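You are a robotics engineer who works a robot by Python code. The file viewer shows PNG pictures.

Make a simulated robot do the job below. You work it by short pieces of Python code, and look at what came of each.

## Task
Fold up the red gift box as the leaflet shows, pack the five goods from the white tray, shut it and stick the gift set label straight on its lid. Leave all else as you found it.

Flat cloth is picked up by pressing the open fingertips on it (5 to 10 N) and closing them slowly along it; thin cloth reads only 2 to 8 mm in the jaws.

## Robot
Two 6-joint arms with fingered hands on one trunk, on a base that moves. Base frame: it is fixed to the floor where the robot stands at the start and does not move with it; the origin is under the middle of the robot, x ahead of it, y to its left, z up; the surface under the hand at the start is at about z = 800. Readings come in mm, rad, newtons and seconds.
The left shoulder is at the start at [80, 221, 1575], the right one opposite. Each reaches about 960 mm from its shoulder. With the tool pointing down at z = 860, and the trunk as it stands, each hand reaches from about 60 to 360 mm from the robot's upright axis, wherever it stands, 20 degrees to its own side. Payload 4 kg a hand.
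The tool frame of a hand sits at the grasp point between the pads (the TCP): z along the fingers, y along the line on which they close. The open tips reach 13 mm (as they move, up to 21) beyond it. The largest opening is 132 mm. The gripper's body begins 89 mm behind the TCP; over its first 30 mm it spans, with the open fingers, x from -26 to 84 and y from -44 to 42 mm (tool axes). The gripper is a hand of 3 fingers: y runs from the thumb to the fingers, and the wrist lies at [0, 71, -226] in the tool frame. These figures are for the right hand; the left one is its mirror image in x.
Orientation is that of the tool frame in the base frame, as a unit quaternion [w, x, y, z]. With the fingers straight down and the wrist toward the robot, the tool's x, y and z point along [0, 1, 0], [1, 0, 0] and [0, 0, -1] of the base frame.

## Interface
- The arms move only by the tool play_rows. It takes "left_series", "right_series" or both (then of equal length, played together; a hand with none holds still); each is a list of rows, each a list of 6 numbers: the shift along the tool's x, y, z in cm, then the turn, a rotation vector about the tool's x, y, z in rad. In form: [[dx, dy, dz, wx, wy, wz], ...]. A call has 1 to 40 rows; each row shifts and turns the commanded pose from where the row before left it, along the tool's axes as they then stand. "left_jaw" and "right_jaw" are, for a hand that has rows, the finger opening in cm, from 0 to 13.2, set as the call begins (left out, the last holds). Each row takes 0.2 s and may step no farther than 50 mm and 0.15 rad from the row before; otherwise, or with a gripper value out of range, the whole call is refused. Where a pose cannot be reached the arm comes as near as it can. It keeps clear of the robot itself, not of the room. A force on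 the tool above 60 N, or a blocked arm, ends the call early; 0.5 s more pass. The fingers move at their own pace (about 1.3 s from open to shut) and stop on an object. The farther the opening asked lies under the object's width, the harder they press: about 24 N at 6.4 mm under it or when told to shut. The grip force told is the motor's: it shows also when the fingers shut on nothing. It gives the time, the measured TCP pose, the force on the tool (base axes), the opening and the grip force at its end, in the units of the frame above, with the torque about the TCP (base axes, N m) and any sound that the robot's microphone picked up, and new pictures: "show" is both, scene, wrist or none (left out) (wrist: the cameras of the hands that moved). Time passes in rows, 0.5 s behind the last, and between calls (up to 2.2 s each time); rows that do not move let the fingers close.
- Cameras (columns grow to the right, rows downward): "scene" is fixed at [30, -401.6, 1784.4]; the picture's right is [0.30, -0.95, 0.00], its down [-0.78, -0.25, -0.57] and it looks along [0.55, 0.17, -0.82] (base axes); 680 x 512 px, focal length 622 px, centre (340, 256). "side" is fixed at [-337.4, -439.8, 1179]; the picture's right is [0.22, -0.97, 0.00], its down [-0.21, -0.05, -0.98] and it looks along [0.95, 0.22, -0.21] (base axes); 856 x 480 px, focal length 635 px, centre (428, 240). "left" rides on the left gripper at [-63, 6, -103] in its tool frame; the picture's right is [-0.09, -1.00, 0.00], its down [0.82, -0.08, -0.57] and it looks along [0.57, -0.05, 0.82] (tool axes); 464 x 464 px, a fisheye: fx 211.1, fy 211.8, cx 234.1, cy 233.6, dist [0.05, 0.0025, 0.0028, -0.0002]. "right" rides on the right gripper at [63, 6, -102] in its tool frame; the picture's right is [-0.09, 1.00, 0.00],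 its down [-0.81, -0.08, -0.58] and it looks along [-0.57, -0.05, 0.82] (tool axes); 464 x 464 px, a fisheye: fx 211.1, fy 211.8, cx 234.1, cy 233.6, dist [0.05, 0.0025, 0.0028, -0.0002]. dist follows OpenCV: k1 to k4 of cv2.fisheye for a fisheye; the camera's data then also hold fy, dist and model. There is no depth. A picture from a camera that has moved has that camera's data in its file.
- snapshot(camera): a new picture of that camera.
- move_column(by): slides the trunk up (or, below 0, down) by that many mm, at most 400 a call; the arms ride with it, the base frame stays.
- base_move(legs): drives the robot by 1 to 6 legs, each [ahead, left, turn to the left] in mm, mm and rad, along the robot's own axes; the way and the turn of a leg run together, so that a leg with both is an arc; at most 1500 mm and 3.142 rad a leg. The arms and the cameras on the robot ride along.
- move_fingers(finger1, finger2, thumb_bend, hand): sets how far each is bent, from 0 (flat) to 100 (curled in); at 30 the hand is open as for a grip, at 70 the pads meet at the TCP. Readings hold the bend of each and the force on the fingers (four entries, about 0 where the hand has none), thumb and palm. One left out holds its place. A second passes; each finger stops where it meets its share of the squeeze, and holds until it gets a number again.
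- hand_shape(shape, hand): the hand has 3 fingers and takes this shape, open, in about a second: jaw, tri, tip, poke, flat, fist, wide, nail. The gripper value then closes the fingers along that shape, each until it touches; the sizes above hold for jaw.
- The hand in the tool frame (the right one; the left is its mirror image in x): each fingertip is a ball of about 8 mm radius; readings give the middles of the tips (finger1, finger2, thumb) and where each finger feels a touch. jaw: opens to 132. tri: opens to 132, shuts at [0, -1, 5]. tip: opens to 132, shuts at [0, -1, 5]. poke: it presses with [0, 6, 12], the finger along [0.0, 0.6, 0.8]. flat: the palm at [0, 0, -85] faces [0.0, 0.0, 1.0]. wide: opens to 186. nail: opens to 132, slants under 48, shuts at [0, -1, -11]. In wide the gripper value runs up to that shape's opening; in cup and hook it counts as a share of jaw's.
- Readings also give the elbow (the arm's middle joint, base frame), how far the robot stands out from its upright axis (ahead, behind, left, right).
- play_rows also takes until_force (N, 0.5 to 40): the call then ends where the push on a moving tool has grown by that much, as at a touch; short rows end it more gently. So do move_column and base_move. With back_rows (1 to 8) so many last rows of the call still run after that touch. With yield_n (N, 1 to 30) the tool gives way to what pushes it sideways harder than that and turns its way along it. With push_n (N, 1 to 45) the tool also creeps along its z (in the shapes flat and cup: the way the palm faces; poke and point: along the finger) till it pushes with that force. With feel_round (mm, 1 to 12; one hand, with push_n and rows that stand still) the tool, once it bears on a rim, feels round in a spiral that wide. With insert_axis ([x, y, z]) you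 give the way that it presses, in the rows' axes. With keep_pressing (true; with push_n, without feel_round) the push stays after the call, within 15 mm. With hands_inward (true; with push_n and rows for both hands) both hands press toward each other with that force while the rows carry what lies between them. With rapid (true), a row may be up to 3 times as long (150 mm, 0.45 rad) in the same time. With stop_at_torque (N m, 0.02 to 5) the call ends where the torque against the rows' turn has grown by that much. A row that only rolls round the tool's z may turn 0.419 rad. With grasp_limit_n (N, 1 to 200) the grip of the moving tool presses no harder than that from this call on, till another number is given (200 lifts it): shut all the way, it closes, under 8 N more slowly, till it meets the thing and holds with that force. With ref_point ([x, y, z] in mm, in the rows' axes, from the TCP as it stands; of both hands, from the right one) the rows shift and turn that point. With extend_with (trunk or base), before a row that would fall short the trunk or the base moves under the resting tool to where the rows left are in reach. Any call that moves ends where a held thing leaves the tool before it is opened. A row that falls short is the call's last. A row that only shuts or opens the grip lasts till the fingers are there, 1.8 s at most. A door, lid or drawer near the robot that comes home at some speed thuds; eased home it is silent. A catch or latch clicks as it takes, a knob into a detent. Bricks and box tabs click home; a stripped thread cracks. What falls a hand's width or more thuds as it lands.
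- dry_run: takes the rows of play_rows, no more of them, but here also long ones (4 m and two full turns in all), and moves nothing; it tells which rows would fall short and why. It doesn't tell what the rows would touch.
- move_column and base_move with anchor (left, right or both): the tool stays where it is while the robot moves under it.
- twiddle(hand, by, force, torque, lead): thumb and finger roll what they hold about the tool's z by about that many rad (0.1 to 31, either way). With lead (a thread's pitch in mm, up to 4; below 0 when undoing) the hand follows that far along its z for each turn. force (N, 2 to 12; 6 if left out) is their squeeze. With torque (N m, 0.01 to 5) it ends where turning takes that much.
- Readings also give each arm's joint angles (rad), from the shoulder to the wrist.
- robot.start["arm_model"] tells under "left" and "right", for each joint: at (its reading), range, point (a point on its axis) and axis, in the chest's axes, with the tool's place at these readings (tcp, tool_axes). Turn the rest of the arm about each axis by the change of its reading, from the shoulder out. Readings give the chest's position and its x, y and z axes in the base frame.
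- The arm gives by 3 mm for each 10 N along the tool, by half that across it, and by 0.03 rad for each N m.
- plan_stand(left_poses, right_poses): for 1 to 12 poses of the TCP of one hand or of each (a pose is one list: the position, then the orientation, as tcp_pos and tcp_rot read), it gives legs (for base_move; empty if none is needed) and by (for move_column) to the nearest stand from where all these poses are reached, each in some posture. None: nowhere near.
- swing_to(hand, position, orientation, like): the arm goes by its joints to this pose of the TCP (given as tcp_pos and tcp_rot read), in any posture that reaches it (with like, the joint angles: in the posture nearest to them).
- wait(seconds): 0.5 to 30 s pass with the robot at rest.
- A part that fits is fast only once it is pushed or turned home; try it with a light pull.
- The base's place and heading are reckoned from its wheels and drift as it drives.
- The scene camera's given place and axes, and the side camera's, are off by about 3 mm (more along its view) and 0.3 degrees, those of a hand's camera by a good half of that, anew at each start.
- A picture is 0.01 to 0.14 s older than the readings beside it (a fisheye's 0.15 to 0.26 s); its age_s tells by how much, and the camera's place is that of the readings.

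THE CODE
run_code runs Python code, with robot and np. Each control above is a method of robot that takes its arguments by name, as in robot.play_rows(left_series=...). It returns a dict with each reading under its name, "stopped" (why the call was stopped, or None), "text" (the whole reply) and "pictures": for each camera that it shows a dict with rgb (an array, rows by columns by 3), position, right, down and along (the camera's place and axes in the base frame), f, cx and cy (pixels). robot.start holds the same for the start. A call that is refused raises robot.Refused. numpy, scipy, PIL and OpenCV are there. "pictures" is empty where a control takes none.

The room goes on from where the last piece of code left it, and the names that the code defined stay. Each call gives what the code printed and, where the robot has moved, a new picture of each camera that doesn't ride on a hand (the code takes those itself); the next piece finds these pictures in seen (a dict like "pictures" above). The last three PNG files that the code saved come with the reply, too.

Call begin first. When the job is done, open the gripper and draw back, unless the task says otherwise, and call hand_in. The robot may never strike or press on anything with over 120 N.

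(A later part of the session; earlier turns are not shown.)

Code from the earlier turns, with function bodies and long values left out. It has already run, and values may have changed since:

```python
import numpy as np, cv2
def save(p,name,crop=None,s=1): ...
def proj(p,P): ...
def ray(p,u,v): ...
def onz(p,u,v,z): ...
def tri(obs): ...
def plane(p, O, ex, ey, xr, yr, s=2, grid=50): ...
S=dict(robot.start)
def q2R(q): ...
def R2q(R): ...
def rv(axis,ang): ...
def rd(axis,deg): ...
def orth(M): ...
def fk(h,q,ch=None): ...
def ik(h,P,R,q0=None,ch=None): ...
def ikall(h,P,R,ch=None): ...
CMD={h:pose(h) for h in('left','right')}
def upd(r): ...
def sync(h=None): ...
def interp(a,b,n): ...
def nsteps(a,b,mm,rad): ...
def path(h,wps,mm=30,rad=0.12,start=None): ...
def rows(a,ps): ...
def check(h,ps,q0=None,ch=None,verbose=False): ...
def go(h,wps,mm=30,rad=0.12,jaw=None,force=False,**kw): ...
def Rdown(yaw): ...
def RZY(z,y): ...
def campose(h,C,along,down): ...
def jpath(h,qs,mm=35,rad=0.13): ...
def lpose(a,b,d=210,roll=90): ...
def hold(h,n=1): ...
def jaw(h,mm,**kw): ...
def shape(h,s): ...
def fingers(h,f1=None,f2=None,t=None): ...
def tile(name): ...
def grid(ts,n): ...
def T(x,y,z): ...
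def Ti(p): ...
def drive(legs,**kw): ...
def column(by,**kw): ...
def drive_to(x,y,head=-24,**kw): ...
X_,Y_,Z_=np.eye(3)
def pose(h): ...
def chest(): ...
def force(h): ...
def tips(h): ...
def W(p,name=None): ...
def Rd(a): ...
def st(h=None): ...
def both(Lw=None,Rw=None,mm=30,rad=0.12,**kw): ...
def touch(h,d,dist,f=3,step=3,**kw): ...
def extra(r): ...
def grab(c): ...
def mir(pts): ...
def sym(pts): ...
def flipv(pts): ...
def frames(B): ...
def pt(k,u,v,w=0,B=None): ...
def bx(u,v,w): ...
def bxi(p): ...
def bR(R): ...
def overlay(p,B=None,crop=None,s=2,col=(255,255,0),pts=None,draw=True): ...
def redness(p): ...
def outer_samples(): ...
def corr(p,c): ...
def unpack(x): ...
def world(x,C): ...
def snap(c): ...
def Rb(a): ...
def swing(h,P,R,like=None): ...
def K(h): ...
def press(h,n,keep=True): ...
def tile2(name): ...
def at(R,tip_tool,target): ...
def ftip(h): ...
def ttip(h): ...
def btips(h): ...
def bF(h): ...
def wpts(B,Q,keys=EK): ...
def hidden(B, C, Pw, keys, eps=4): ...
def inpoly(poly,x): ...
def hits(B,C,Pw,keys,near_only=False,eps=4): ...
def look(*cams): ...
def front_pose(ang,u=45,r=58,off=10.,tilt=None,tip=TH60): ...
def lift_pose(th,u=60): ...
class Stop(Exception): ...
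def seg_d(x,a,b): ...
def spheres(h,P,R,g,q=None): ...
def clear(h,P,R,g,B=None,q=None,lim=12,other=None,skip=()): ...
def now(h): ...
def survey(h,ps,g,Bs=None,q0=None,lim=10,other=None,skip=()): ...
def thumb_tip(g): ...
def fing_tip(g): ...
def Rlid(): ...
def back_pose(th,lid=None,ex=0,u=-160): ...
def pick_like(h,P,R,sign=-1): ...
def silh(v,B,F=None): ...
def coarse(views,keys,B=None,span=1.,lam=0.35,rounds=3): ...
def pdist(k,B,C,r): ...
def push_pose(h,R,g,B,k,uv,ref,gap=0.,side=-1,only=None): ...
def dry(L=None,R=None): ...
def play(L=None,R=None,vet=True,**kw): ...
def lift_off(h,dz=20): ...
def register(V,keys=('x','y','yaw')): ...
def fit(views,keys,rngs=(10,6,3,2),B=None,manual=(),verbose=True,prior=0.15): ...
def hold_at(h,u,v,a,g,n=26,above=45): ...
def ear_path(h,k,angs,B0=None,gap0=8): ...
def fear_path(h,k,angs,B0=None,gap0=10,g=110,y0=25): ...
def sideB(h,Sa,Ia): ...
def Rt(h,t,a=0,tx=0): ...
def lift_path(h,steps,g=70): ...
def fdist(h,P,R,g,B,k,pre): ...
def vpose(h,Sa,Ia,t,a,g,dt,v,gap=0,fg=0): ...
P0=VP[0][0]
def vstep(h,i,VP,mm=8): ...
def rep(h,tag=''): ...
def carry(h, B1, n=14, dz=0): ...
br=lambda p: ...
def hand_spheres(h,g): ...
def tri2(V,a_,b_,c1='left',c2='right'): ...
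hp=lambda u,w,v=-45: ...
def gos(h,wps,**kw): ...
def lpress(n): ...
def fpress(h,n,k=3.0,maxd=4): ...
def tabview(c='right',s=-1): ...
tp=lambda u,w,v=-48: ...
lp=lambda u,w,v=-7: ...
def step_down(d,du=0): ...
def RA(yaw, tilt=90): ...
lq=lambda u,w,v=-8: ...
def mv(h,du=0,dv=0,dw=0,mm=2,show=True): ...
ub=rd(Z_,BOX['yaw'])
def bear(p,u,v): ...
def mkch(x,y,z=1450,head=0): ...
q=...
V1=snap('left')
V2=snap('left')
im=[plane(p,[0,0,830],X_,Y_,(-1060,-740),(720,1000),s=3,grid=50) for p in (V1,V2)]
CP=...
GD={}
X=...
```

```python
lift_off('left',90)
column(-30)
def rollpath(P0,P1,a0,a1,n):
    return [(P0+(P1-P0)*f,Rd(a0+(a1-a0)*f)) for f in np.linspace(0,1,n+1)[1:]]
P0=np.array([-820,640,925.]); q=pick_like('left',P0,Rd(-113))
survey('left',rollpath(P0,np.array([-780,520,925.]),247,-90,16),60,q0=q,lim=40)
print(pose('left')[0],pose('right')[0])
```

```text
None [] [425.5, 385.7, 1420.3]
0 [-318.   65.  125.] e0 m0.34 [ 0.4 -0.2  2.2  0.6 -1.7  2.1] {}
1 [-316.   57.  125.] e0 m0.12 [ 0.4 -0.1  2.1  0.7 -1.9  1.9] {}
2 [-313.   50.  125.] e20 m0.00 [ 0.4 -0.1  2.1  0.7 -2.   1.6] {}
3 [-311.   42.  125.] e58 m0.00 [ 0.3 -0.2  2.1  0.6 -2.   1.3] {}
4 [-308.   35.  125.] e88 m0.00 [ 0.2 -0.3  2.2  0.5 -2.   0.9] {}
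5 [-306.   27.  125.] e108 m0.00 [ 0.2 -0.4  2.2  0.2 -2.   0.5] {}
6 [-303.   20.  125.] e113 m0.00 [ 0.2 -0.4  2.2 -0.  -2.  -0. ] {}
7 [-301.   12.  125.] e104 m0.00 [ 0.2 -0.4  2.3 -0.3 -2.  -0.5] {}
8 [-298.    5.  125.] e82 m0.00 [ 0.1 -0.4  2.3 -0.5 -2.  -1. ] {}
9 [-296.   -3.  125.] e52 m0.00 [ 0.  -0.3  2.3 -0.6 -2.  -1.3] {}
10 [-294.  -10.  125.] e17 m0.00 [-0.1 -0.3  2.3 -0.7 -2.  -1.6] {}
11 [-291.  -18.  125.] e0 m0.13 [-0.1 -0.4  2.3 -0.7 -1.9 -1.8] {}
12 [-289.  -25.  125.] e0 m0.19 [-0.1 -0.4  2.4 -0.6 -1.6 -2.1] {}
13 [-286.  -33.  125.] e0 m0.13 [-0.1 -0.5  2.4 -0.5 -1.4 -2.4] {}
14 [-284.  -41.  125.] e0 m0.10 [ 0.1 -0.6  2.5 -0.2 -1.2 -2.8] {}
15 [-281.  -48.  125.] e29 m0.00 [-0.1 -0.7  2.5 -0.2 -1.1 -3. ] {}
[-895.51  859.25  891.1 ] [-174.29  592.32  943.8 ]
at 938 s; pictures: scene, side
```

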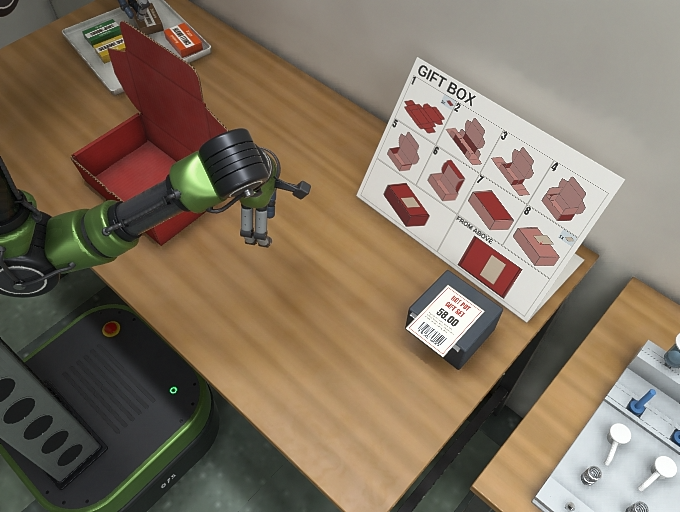

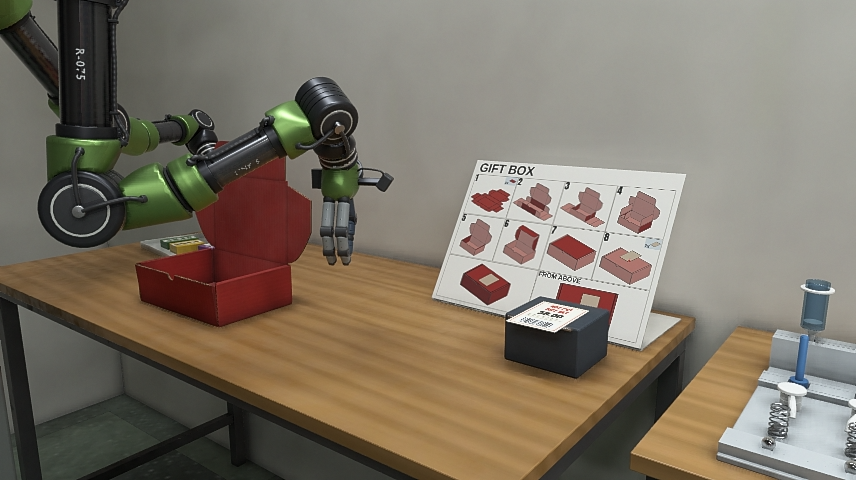

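```python
def rollpath(n=40,a0=247,a1=-50,T=48):
    out=[]
    for f in np.linspace(0,1,n+1):
        a=a0+(a1-a0)*f; t=T*max(0,np.cos(np.radians((a-100)/2*1.2)))**1.3
        R=rd(Z_,10)@rd(X_,t)@rd(Z_,-10)@Rd(a)
        P=np.array([-850,650,935.])*(1-f)+np.array([-810,600,935.])*f+np.array([-10,50,25])*t/T
        out.append((P,R))
    return out
RP=rollpath(); q=pick_like('left',*RP[0])
survey('left',RP[::3]+[RP[-1]],60,q0=q,lim=50)
rest=path('left',[(bx(-190,-25,125),Rb(-65)),(bx(-50,-25,125),Rb(-90)),(bx(50,-10,125),Rb(-90)),(bx(50,0,20),Rb(-90))],60,0.3,start=RP[-1])
q=check('left',RP,q0=q)['q']
survey('left',rest,60,q0=q,lim=25,other=now('right'))
```

```text
0 [-351.   83.  135.] e0 m0.39 [ 0.4 -0.2  2.2  0.5 -1.5  2.4] {}
1 [-349.   87.  139.] e0 m0.39 [ 0.5 -0.2  2.2  0.7 -1.6  2. ] {}
2 [-349.   94.  145.] e0 m0.26 [ 0.5 -0.2  2.2  0.8 -1.7  1.6] {}
3 [-348.  101.  150.] e0 m0.15 [ 0.5 -0.2  2.2  0.8 -1.9  1.2] {}
4 [-346.  106.  154.] e0 m0.08 [ 0.5 -0.2  2.2  0.7 -1.9  0.8] {}
5 [-345.  109.  158.] e0 m0.08 [ 0.4 -0.2  2.3  0.4 -1.9  0.4] {}
6 [-342.  109.  160.] e0 m0.10 [ 0.3 -0.3  2.3  0.2 -1.9  0.1] {}
7 [-340.  106.  160.] e0 m0.14 [ 0.2 -0.3  2.3 -0.1 -1.9 -0.2] {}
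8 [-336.   99.  158.] e0 m0.16 [ 0.1 -0.3  2.3 -0.4 -1.9 -0.5] {}
9 [-332.   89.  155.] e0 m0.18 [ 0.  -0.3  2.3 -0.6 -1.8 -0.8] {}
10 [-327.   76.  151.] e0 m0.25 [-0.  -0.3  2.3 -0.7 -1.8 -1.2] {}
11 [-322.   62.  146.] e0 m0.27 [-0.  -0.3  2.3 -0.8 -1.7 -1.6] {}
12 [-317.   48.  140.] e0 m0.26 [-0.  -0.3  2.3 -0.7 -1.5 -2. ] {}
13 [-312.   35.  136.] e0 m0.24 [ 0.  -0.3  2.3 -0.5 -1.4 -2.4] {}
14 [-311.   32.  135.] e0 m0.23 [ 0.1 -0.3  2.3 -0.4 -1.4 -2.6] {}
0 [-271.   13.  132.] e0 m0.19 [-0.1 -0.4  2.4 -0.4 -1.4 -2.5] {}
1 [-230.   -6.  128.] e0 m0.17 [-0.3 -0.5  2.4 -0.5 -1.4 -2.4] {}
2 [-190.  -25.  125.] e0 m0.17 [-0.5 -0.5  2.4 -0.5 -1.5 -2.3] {}
3 [-143.  -25.  125.] e0 m0.20 [-0.6 -0.4  2.4 -0.5 -1.5 -2.3] {}
4 [-97. -25. 125.] e0 m0.24 [-0.8 -0.4  2.3 -0.5 -1.5 -2.3] {}
5 [-50. -25. 125.] e0 m0.30 [-0.9 -0.3  2.3 -0.5 -1.5 -2.4] {}
6 [ -0. -17. 125.] e0 m0.41 [-1.  -0.2  2.2 -0.6 -1.6 -2.3] {}
7 [ 50. -10. 125.] e0 m0.42 [-1.  -0.   2.  -0.6 -1.6 -2.2] {'t1-lid': 24.8}
8 [50. -5. 72.] e0 m0.56 [-1.  -0.1  1.9 -0.6 -1.4 -2.2] {'fa2-F': 23.2, 'fa3-F': 24.2, 'fb2-F': 23.2, 'fb3-F': 24.2, 't1-lid': 17.5, 't2-lid': 18.5}
9 [50. -0. 20.] e0 m0.69 [-1.  -0.1  1.8 -0.6 -1.3 -2.1] {'fa2-base': 14.0, 'fa3-base': 4.0, 'fb2-base': 14.0, 'fb3-base': 4.0, 't2-base': 5.0, 'fa1-F': 18.6, 'fa2-F': 19.6, 'fa3-F': 24.6, 'fb1-F': 18.6, 'fb2-F': 19.6, 'fb3-F': 24.6, 't1-B': 10.2, 't2-B': 11.2, 't1-lid': 13.5, 't2-lid': 14.5, 'fa2-table': 17.0, 'fa3-table': 7.0, 'fb2-table': 17.0, 'fb3-table': 7.0, 't2-table': 8.0}
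at 938 s; pictures: none, as the robot has not moved
```

```python
def gview(c,a,z,s=5,r=70,cam='left'):
    p=br(snap(cam)) if False else snap(cam); R=Rd(a)
    return plane(p,[c[0],c[1],z],-R[:,1],-R[:,0],(-r,r),(-r,r),s=s,grid=10)
def hover(k,a,g,z=865):
    c=GD[k]['c']
    gos('left',[(np.array([c[0],c[1],max(895,z)]),Rd(a))],jaw=g); gos('left',[(np.array([c[0],c[1],z]),Rd(a))],mm=15)
    return gview(c,a,c[2]+4)
save(hover('brown',-113,84),'a.png'); save(snap('left'),'b.png',s=2)
```

```text
at 942 s; pictures: scene, side, a.png, b.png
```

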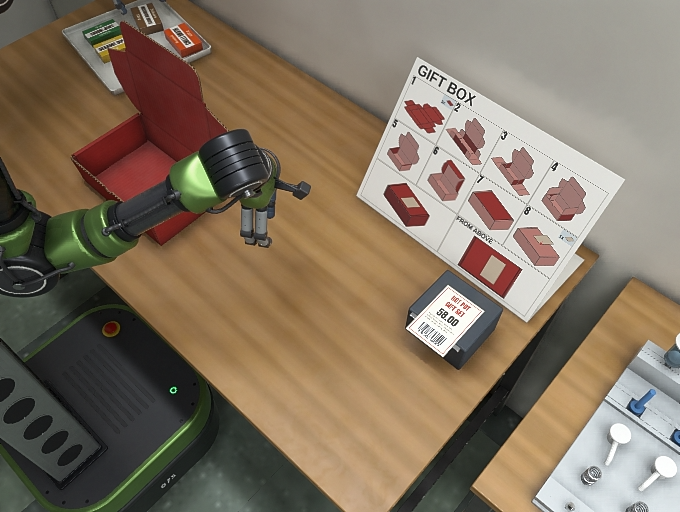

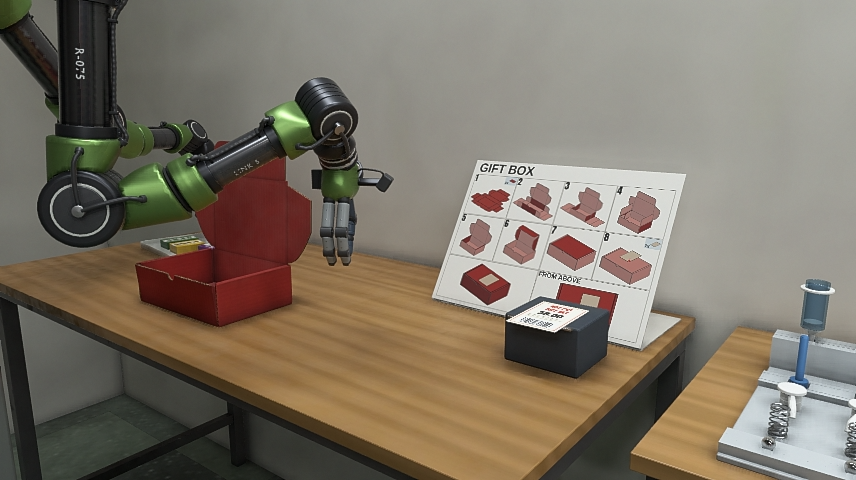

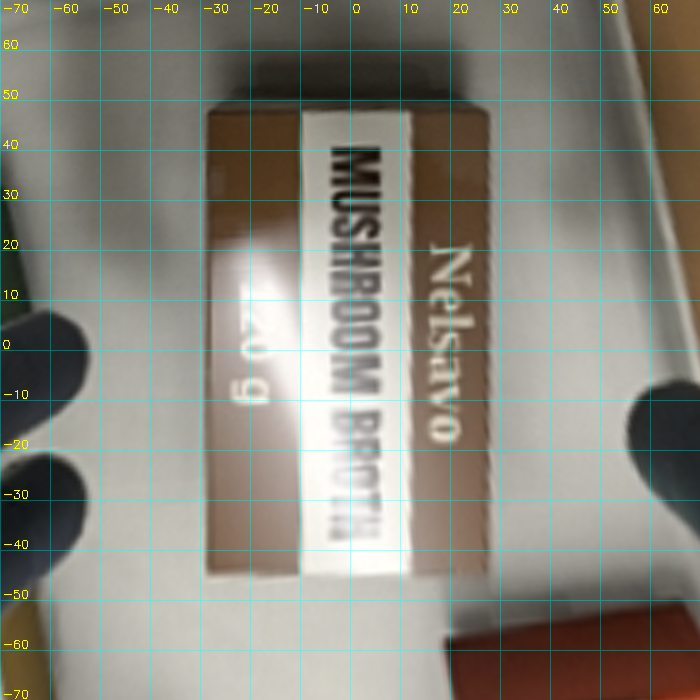

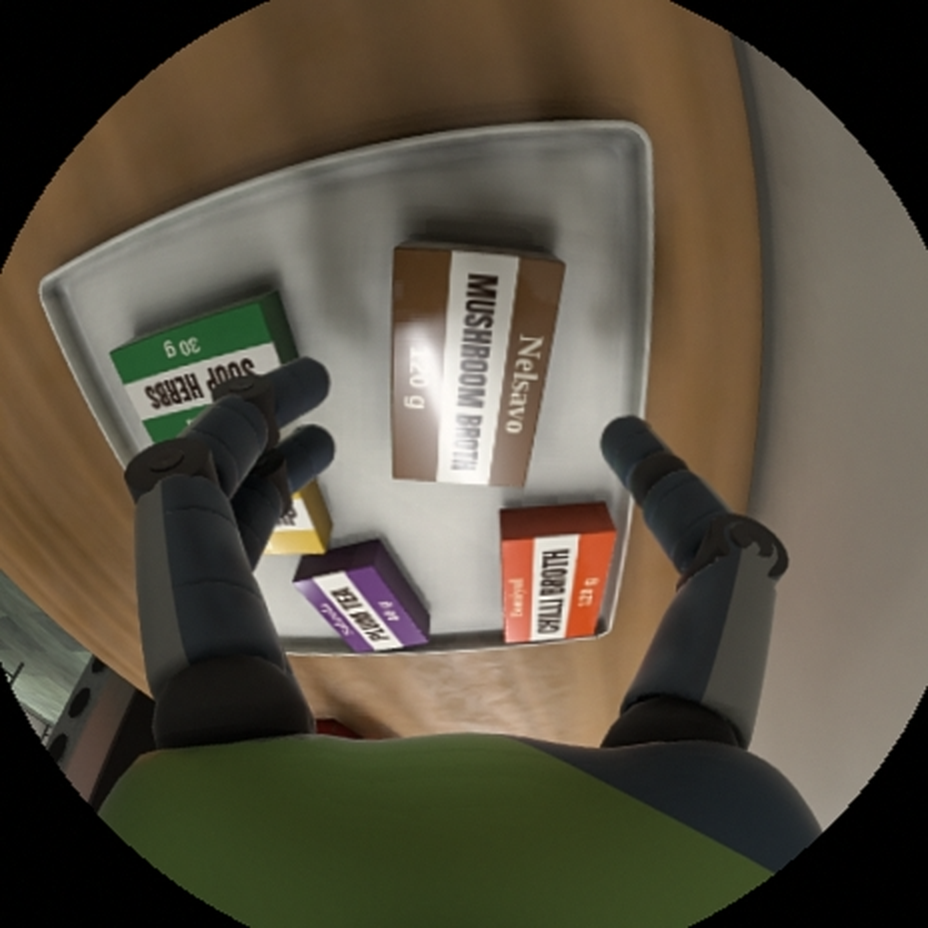

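```python
def grab(c,a,g,z=821,lim=12):
    gos('left',[(np.array([c[0],c[1],850.]),Rd(a))],jaw=g,mm=10); play(L=hold('left',2))
    r=touch('left',-Z_,850-z,3,step=4); print('down',pose('left')[0].round(1),force('left'))
    if r['stopped']: raise Stop('touched')
    jaw('left',0,grasp_limit_n=lim); play(L=hold('left',2)); print('grip',S['left_finger_gap'],S['left_finger forces'],force('left'))
    P,R=CMD['left']; go('left',[(P+[0,0,20],R)],mm=6); go('left',[(P+[0,0,75],R)],mm=20); print('lift',S['left_finger_gap'],S['left_finger forces'],force('left'))
c=GD['brown']['c'][:2]-Rd(-113)[:2,0]*1.5
grab(c,-113,74)
save(snap('left'),'b.png',s=2)
```

```text
down [-959.2  916.3  820.3] [-0.43  0.47  0.2 ]
grip 53.3 [5.8, 6.0, 0.0, 0.1, 12.0, 0.0] [ 0.83 -0.4  -0.3 ]
lift 53.3 [5.9, 6.0, 0.1, 0.0, 11.9, 0.1] [-1.05 -0.36 -0.8 ]
at 950 s; pictures: scene, side, b.png
```

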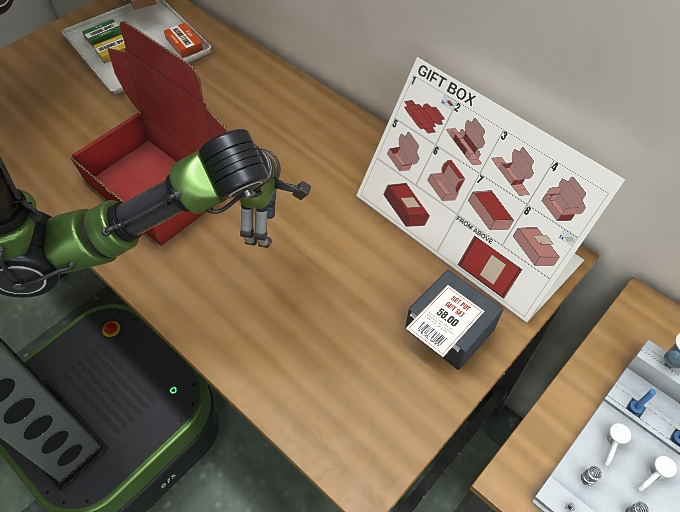

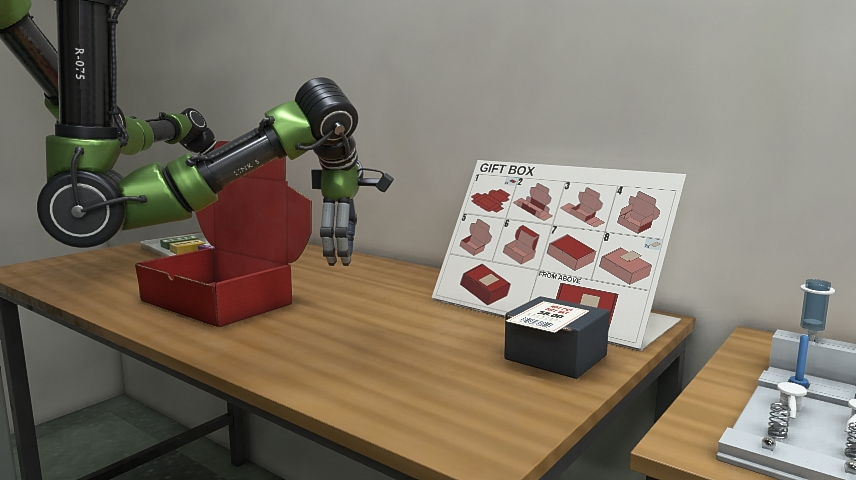

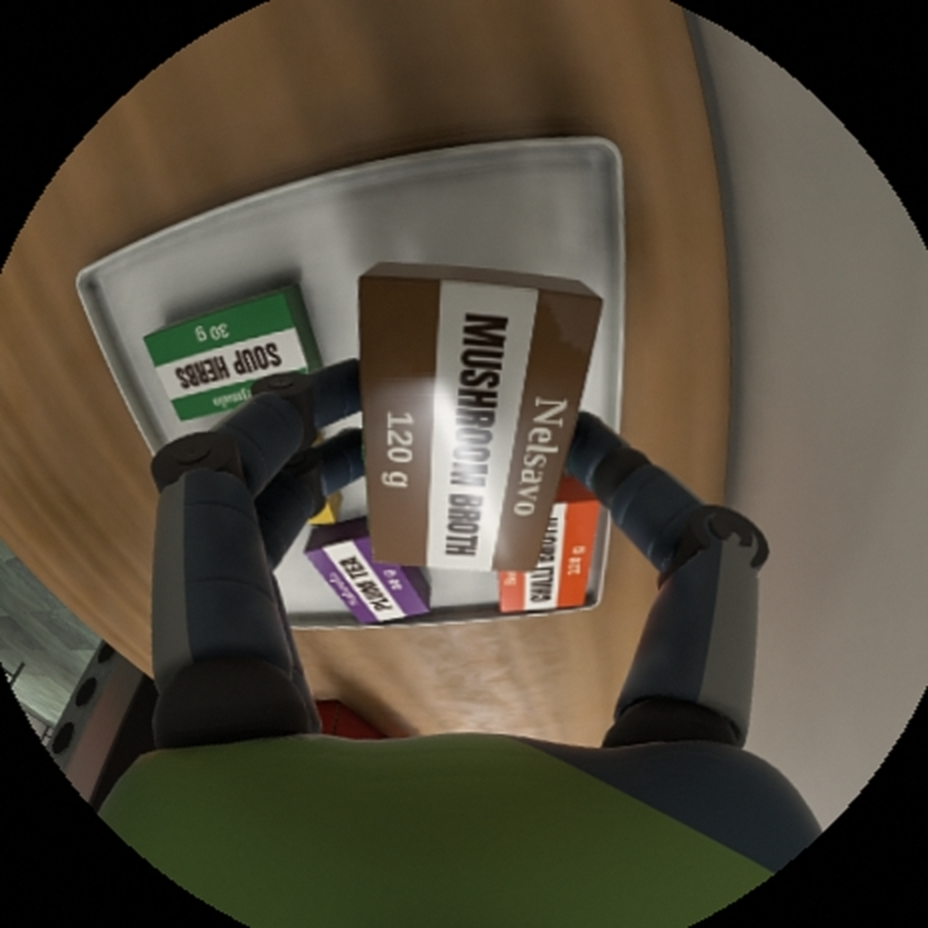

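```python
def to_box(u,w=125):
    ps=path('left',RP+[(bx(-190,-12,125),Rb(-68)),(bx(-60,-12,125),Rb(-90)),(bx(u,-8,w),Rb(-90))],25,0.14)
    c=check('left',ps); print(c['err'],c['margin'],c['jump'])
    if c['err']>3 or c['jump']>0.8: raise Stop('bad')
    play(L=ps); print(S['left_finger_gap'],S['left_finger forces'])
to_box(49)
p=br(snap('left')); Bh=fit([p],['x','y','yaw'],(10,6,3,2))
save(overlay(p,Bh,s=2.5),'b.png')
```

```text
0.0 0.07 0.15
52.8 [5.8, 5.6, 0.1, 0.0, 11.4, 0.0]
fit {'x': (-499.0, 6.7), 'y': (570.9, 0.2), 'yaw': (-0.0, 0.3)} n [15]
at 969 s; pictures: scene, side, b.png
```

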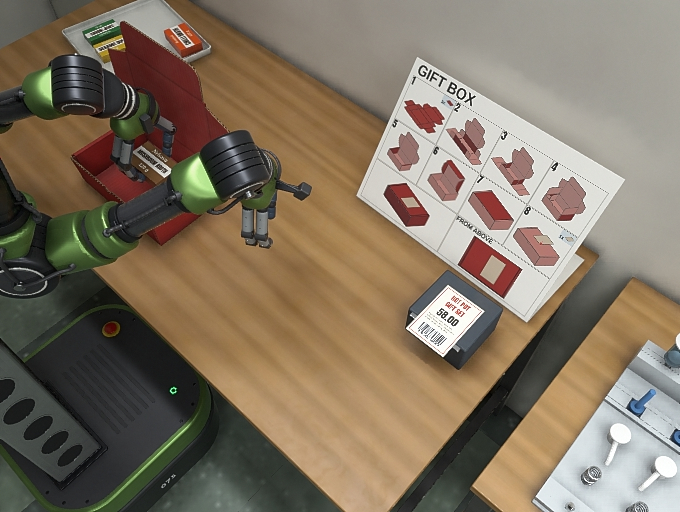

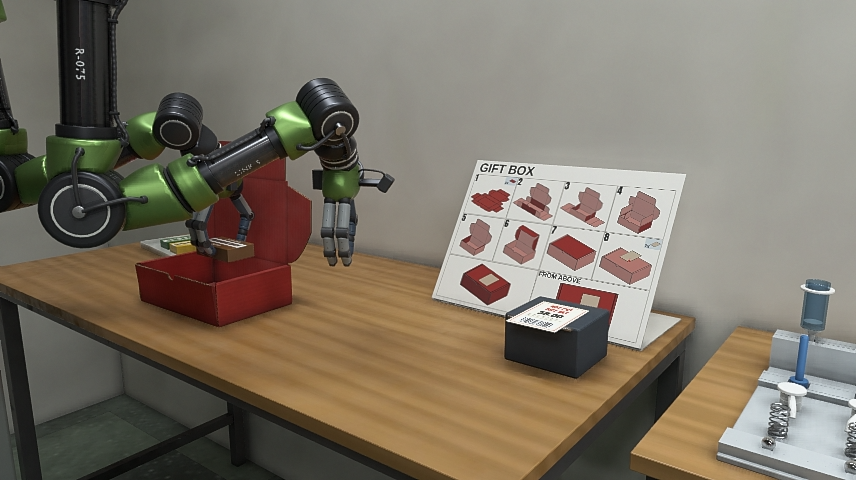

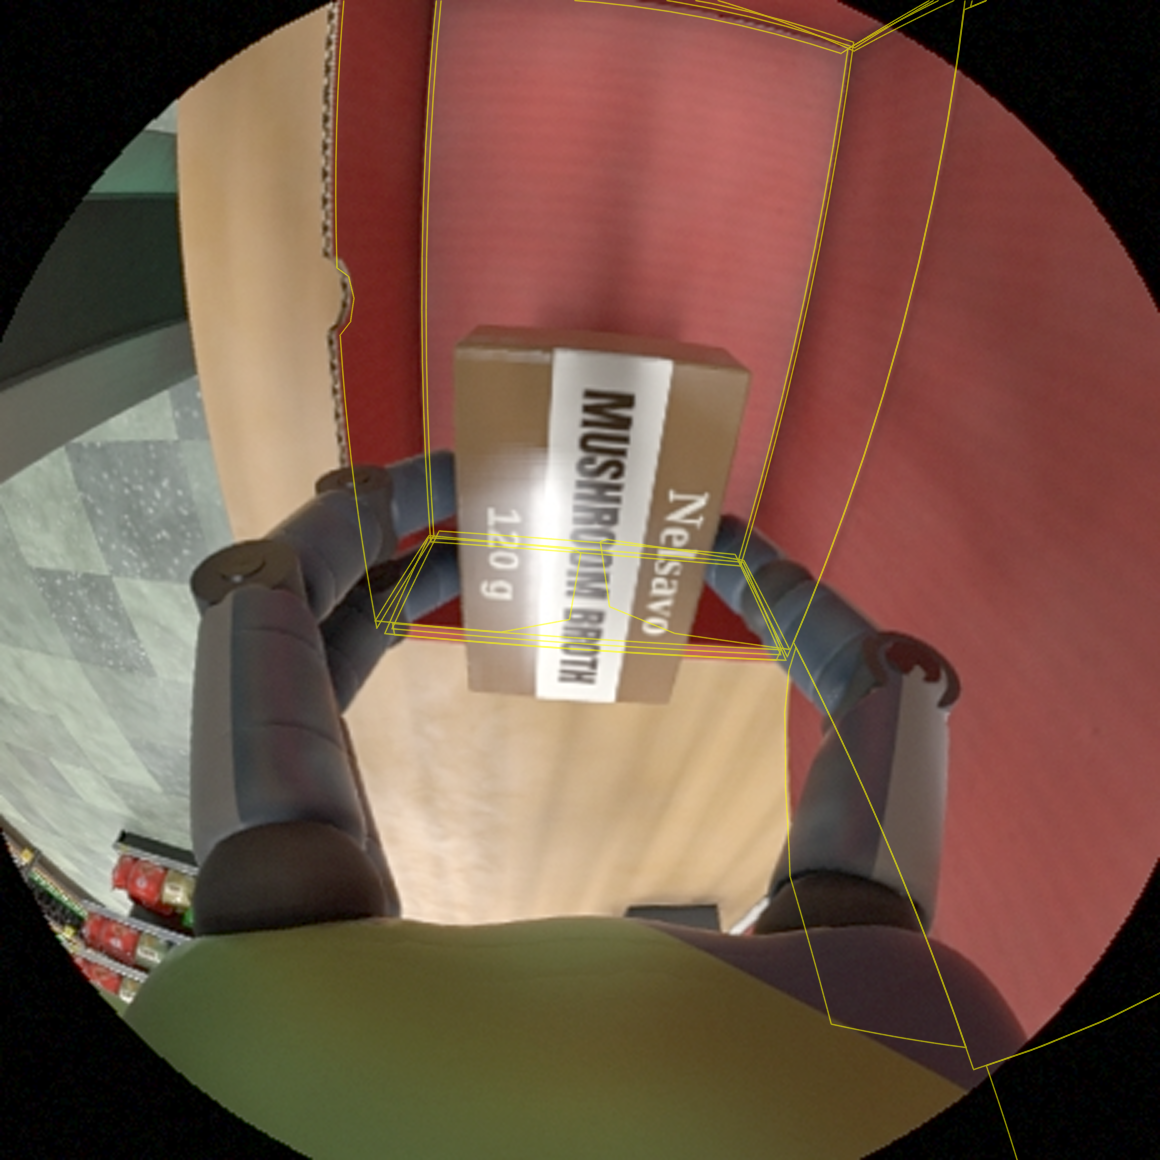

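```python
def put(u,v,w,g):
    go('left',[(bx(u,v,100),Rb(-90)),(bx(u,v,w+12),Rb(-90))],mm=15); play(L=hold('left',2))
    r=touch('left',-Z_,20,2,step=2); print('set',bxi(pose('left')[0]).round(1),force('left'),r['stopped'] is not None)
    if not r['stopped']: raise Stop('no touch')
    try: jaw('left',g)
    except Stop as e: print(e)
    play(L=hold('left',1)); print(S['left_finger_gap'],S['left_finger forces'])
    sync('left'); gos('left',[(bx(u,v,w+30),Rb(-90))],mm=8); gos('left',[(bx(u,v-3,100),Rb(-90)),(bx(u,-10,125),Rb(-90))],mm=20)
def inbox(w=28):
    return plane(snap('left'),bx(0,0,w),ub[:,0],ub[:,1],(-135,135),(-95,95),s=4,grid=20)
put(48,0,21,68)
save(inbox(),'a.png')
```

```text
>> stopped in row 8 (left hand): the force on the tool changed by as much as was asked; the commanded pose now lies on the row's line, as far along as the tool got []
set [48.3 -0.7 23.6] [ 0.72 -0.88  0.2 ] True
67.9 [0.1, 0.1, 0.0, 0.0, 0.1, 0.0]
at 978 s; pictures: scene, side, a.png
```

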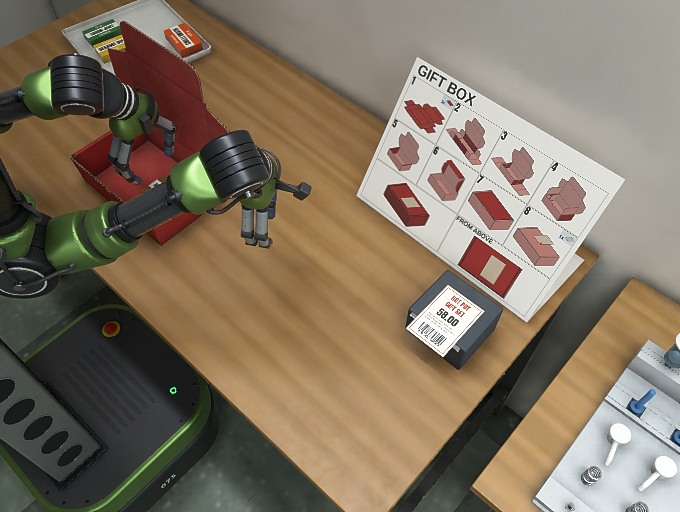

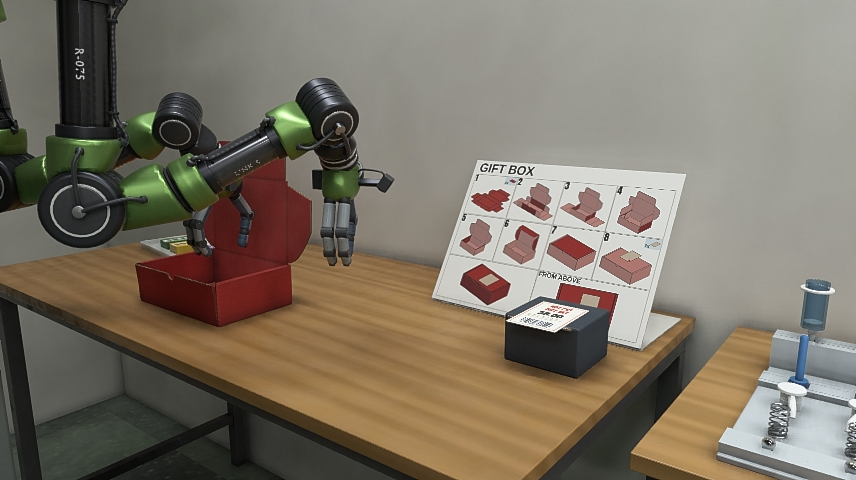

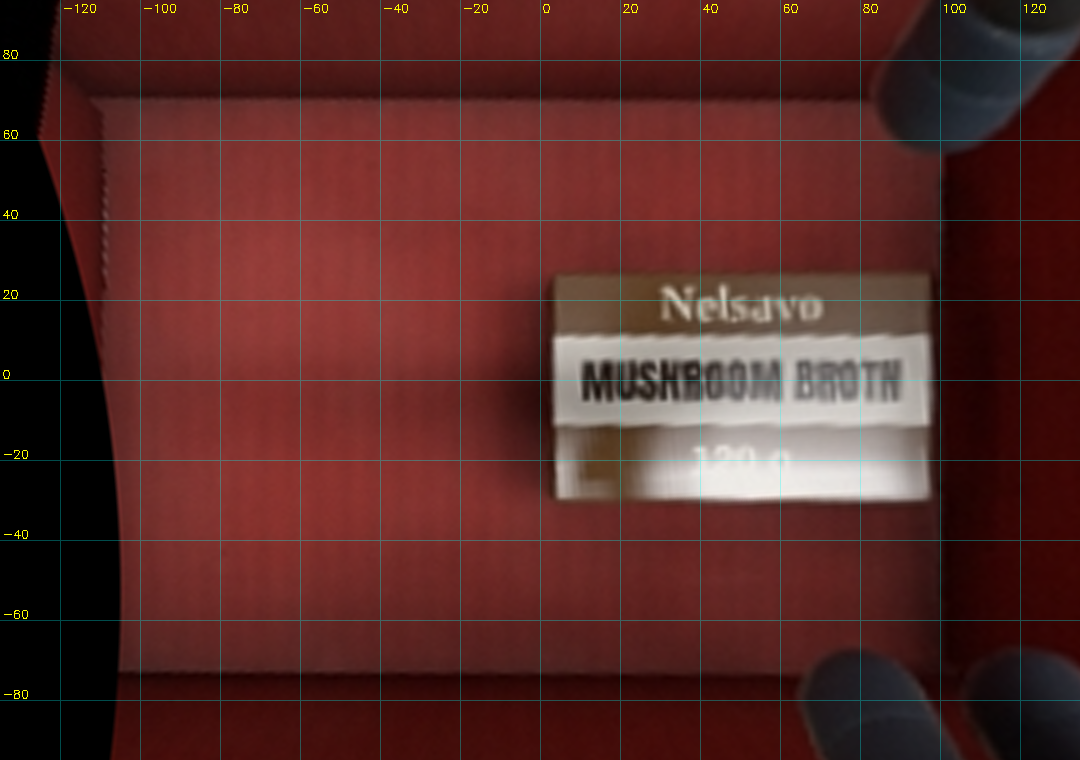

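```python
def to_tray():
    ps=path('left',[(bx(-60,-12,125),Rb(-90)),(bx(-190,-12,125),Rb(-68))]+RP[::-1],35,0.145)
    c=check('left',ps)
    if c['err']>3 or c['jump']>0.8: raise Stop('bad')
    play(L=ps)
to_tray()
gos('left',[(np.array([-850,820,920.]),Rd(-105))])
save(hover('orange',-103,76),'a.png'); save(snap('left'),'b.png',s=2)
print(clear('left',*pose('left'),76,None,np.array(S['left_joint angles']),80))
```

```text
{'fa2-table': 62.2, 'fa3-table': 51.6, 'fb2-table': 62.3, 'fb3-table': 51.7, 't2-table': 52.8}
at 995 s; pictures: scene, side, a.png, b.png
```

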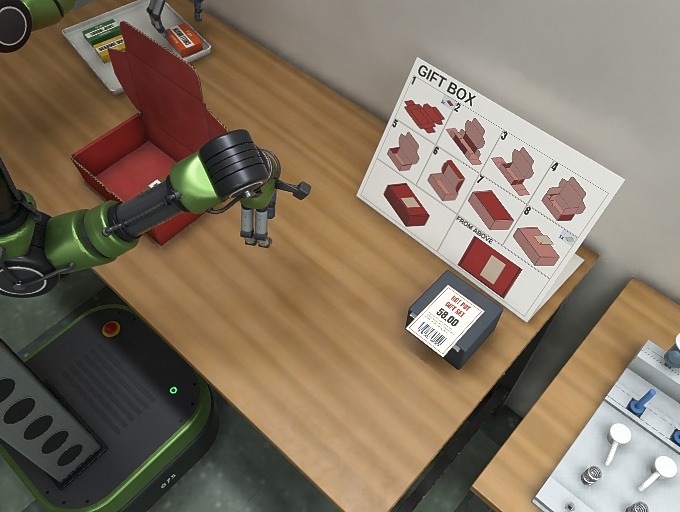

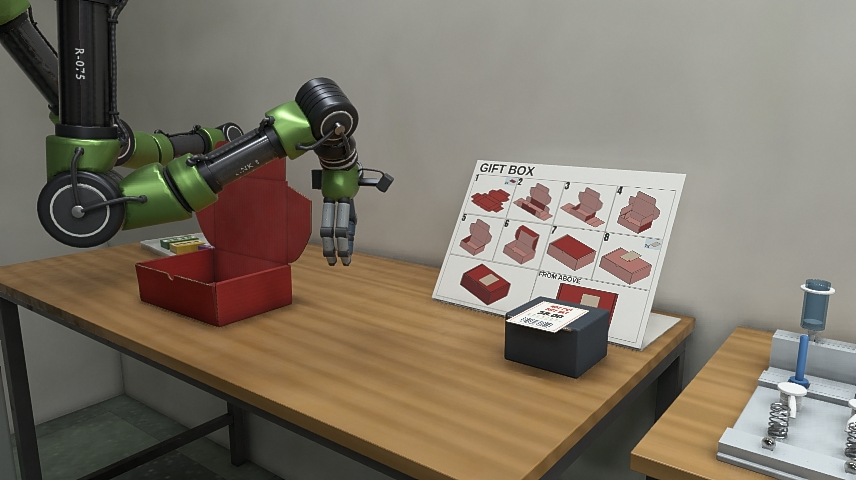

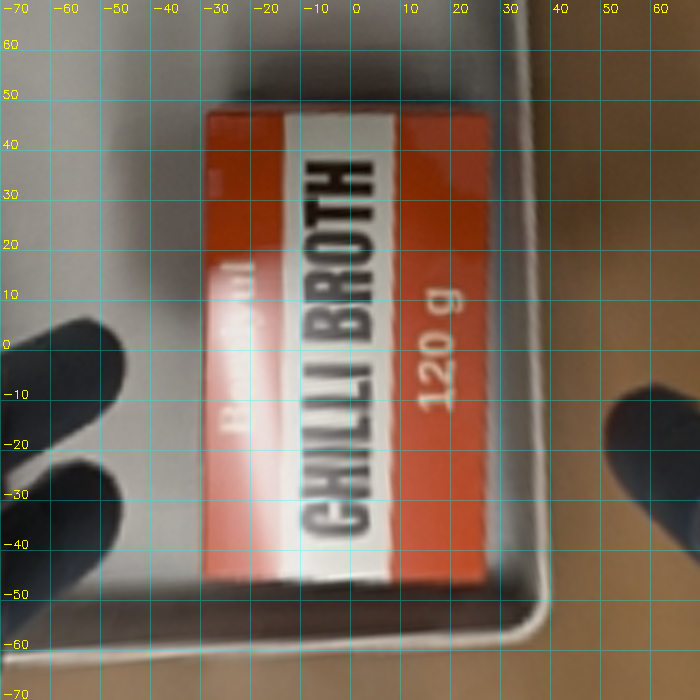

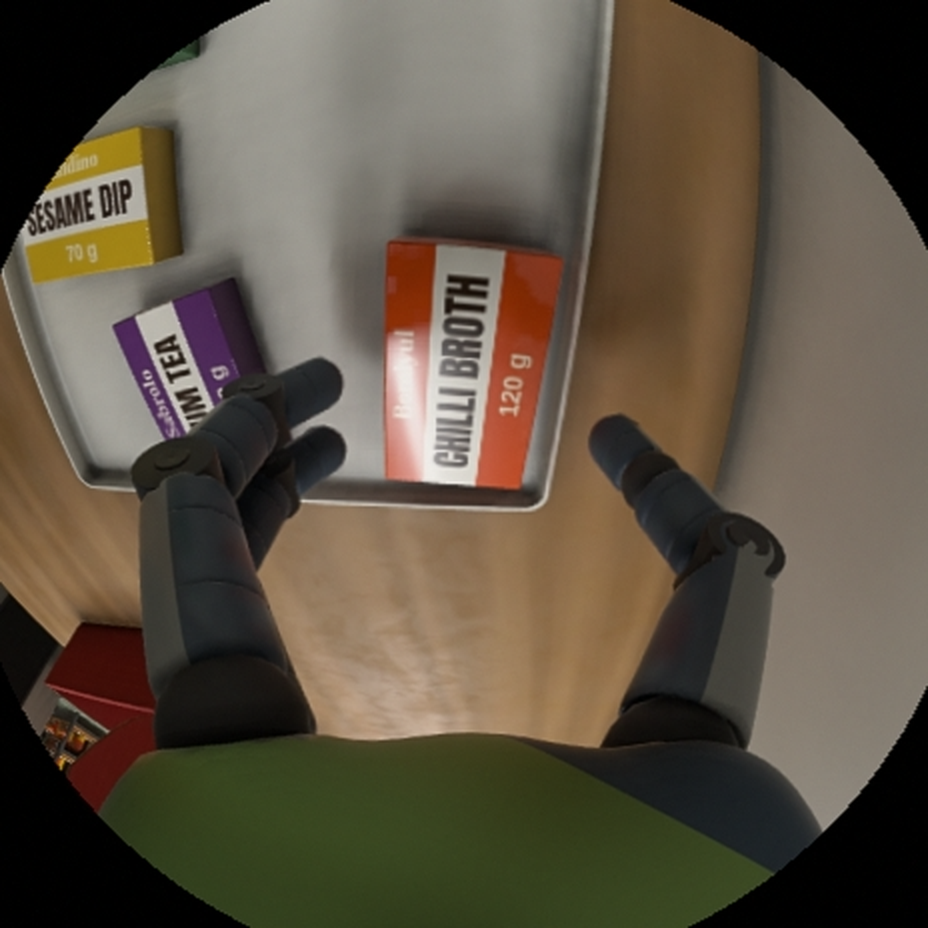

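```python
a=-103; Ry=Rd(a)[:,1]; Rx=Rd(a)[:,0]; c=np.r_[GD['orange']['c'][:2],0]+Ry*1-Rx*1
gos('left',[(c+Ry*2.5+[0,0,846],Rd(a))],jaw=64,mm=8); play(L=hold('left',3))
r=touch('left',-Z_,17,1.5,step=2); print(pose('left')[0],tips('left').round(1),S['left_finger forces'],S.get('left_touch'))
save(gview(c,a,830),'a.png'); save(snap('left'),'b.png',s=2)
```

```text
>> stopped in row 9 (left hand): the force on the tool changed by as much as was asked; the commanded pose now lies on the row's line, as far along as the tool got []
[-823.41  919.81  830.9 ] [[-844.3  883.2  825.1]
 [-821.5  877.9  825.6]
 [-813.9  959.3  827.2]] [0.0, 0.1, 0.0, 0.1, 0.6, 0.0] [None, None, [-0.9, -40.5, 13.9]]
at 999 s; pictures: scene, side, a.png, b.png
```

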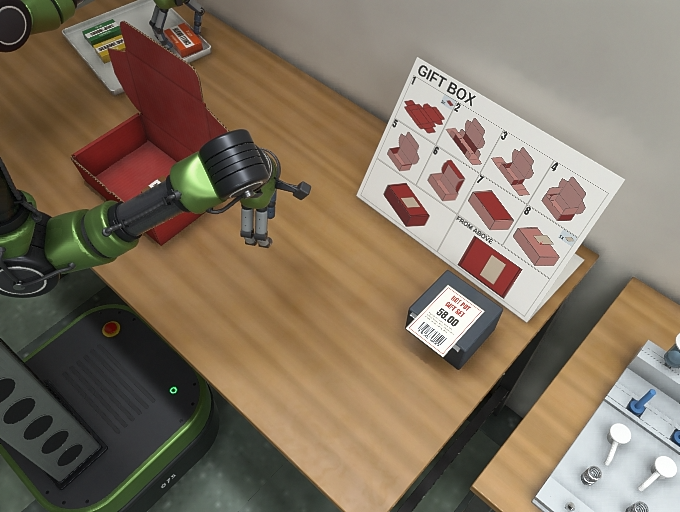

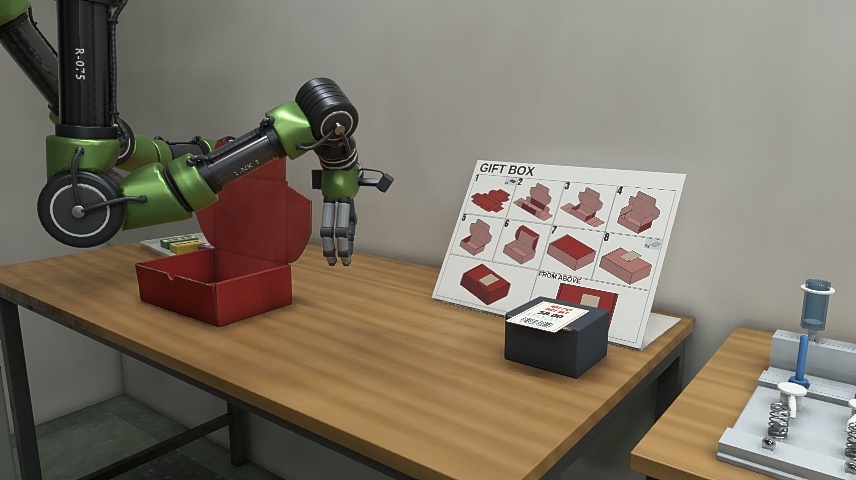

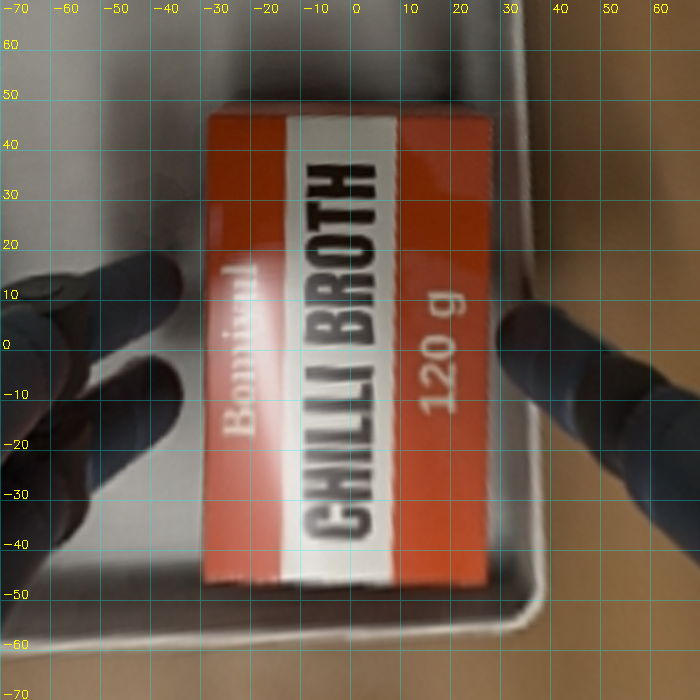

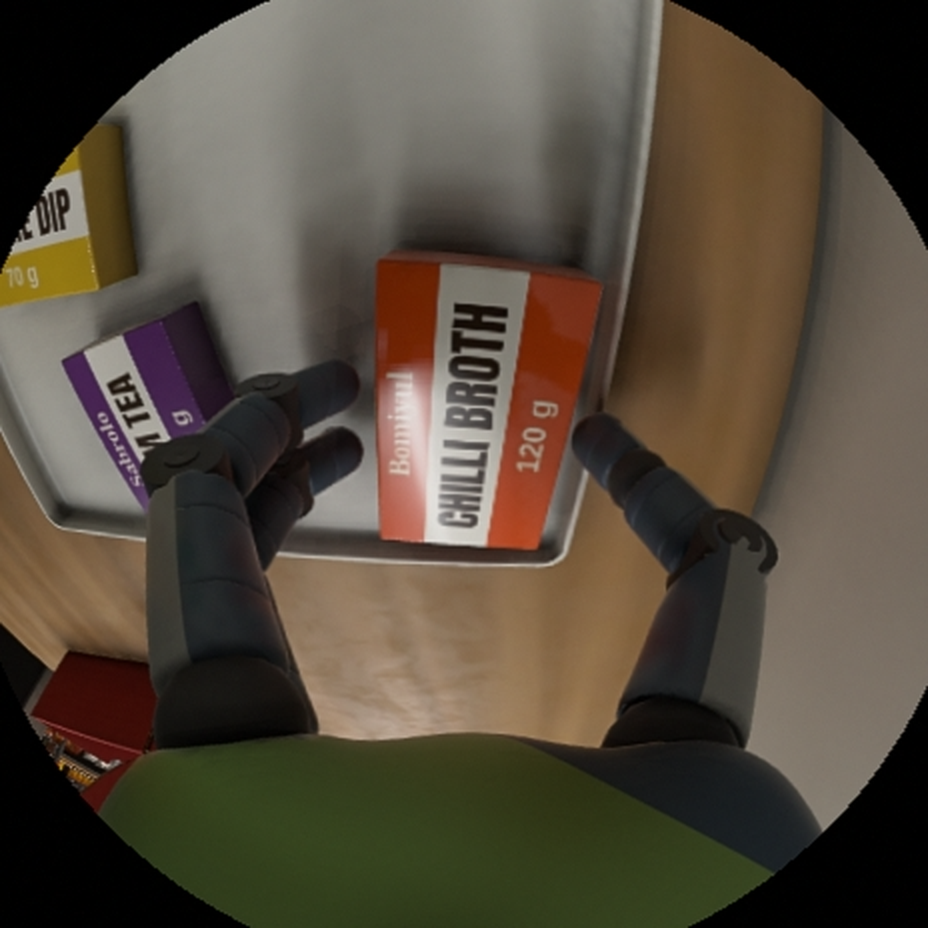

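```python
sync('left'); P,R=CMD['left']
gos('left',[(P+[0,0,1.5],R)],mm=2); gos('left',[(P+[0,0,1.5]+Ry*7,R),(P+[0,0,-3]+Ry*12,R),(P+[0,0,-4]+Ry*19,R)],mm=3)
print(force('left'),S['left_finger forces'])
c2=c+Ry*15
gos('left',[(c2+[0,0,827],R)],mm=2)
save(gview(c2,a,830),'a.png')
```

```text
[-0.16  0.37  0.1 ] [0.0, 0.0, 0.0, 0.0, 0.5, 0.0]
at 1003 s; pictures: scene, side, a.png
```

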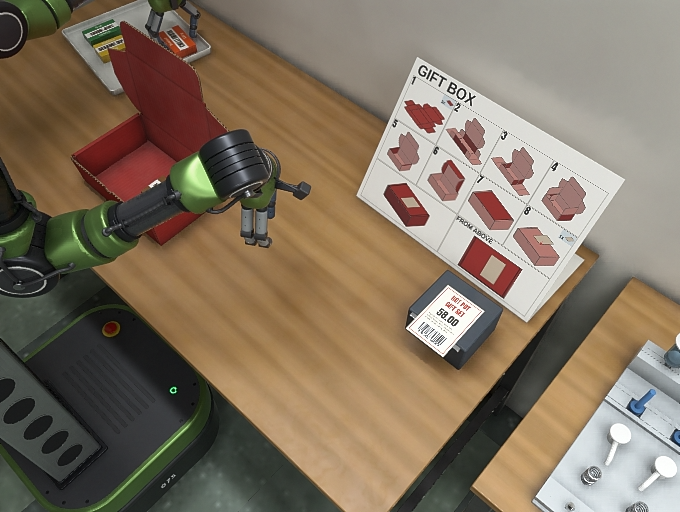

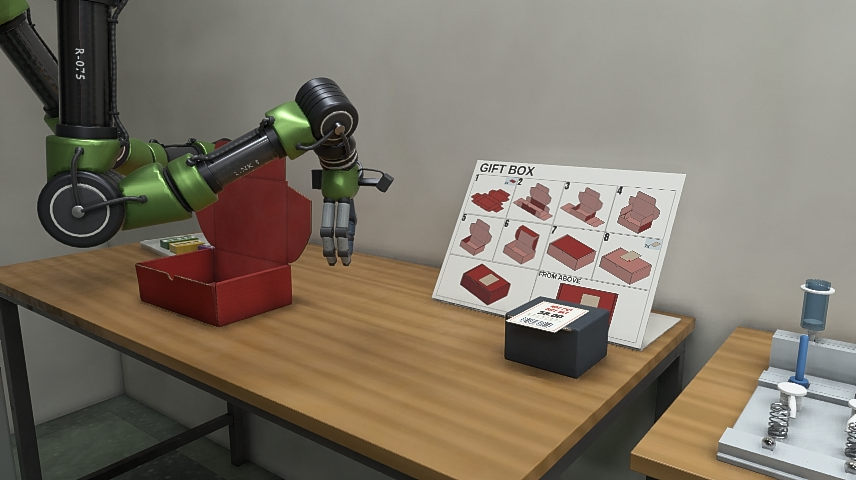

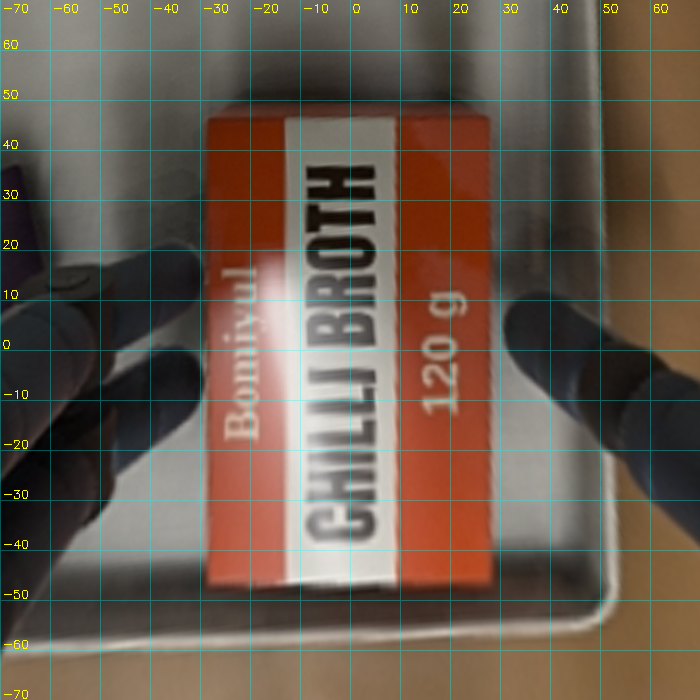

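```python
r=touch('left',-Z_,5.5,3,step=2); print(pose('left')[0],r['stopped'])
def close_lift(lim=12):
    jaw('left',0,grasp_limit_n=lim); play(L=hold('left',2)); print('grip',S['left_finger_gap'],S['left_finger forces'],force('left'))
    P,R=CMD['left']; go('left',[(P+[0,0,20],R)],mm=6); go('left',[(P+[0,0,80],R)],mm=20); print('lift',S['left_finger_gap'],S['left_finger forces'],force('left'))
close_lift()
assert S['left_finger_gap']>45
go('left',[(np.array([-850,820,920.]),Rd(-105))])
to_box(-48)
save(inbox(),'a.png'); save(snap('left'),'b.png',s=2)
```

```text
[-826.57  908.22  821.2 ] None
grip 53.7 [5.6, 5.6, 0.0, 0.0, 11.3, 0.0] [-0.38 -1.59  0.3 ]
lift 53.5 [5.7, 5.6, 0.0, 0.1, 11.3, 0.0] [ 0.14  0.17 -2.2 ]
0.0 0.07 0.15
53.5 [5.6, 5.7, 0.1, 0.0, 11.3, 0.0]
at 1025 s; pictures: scene, side, a.png, b.png
```

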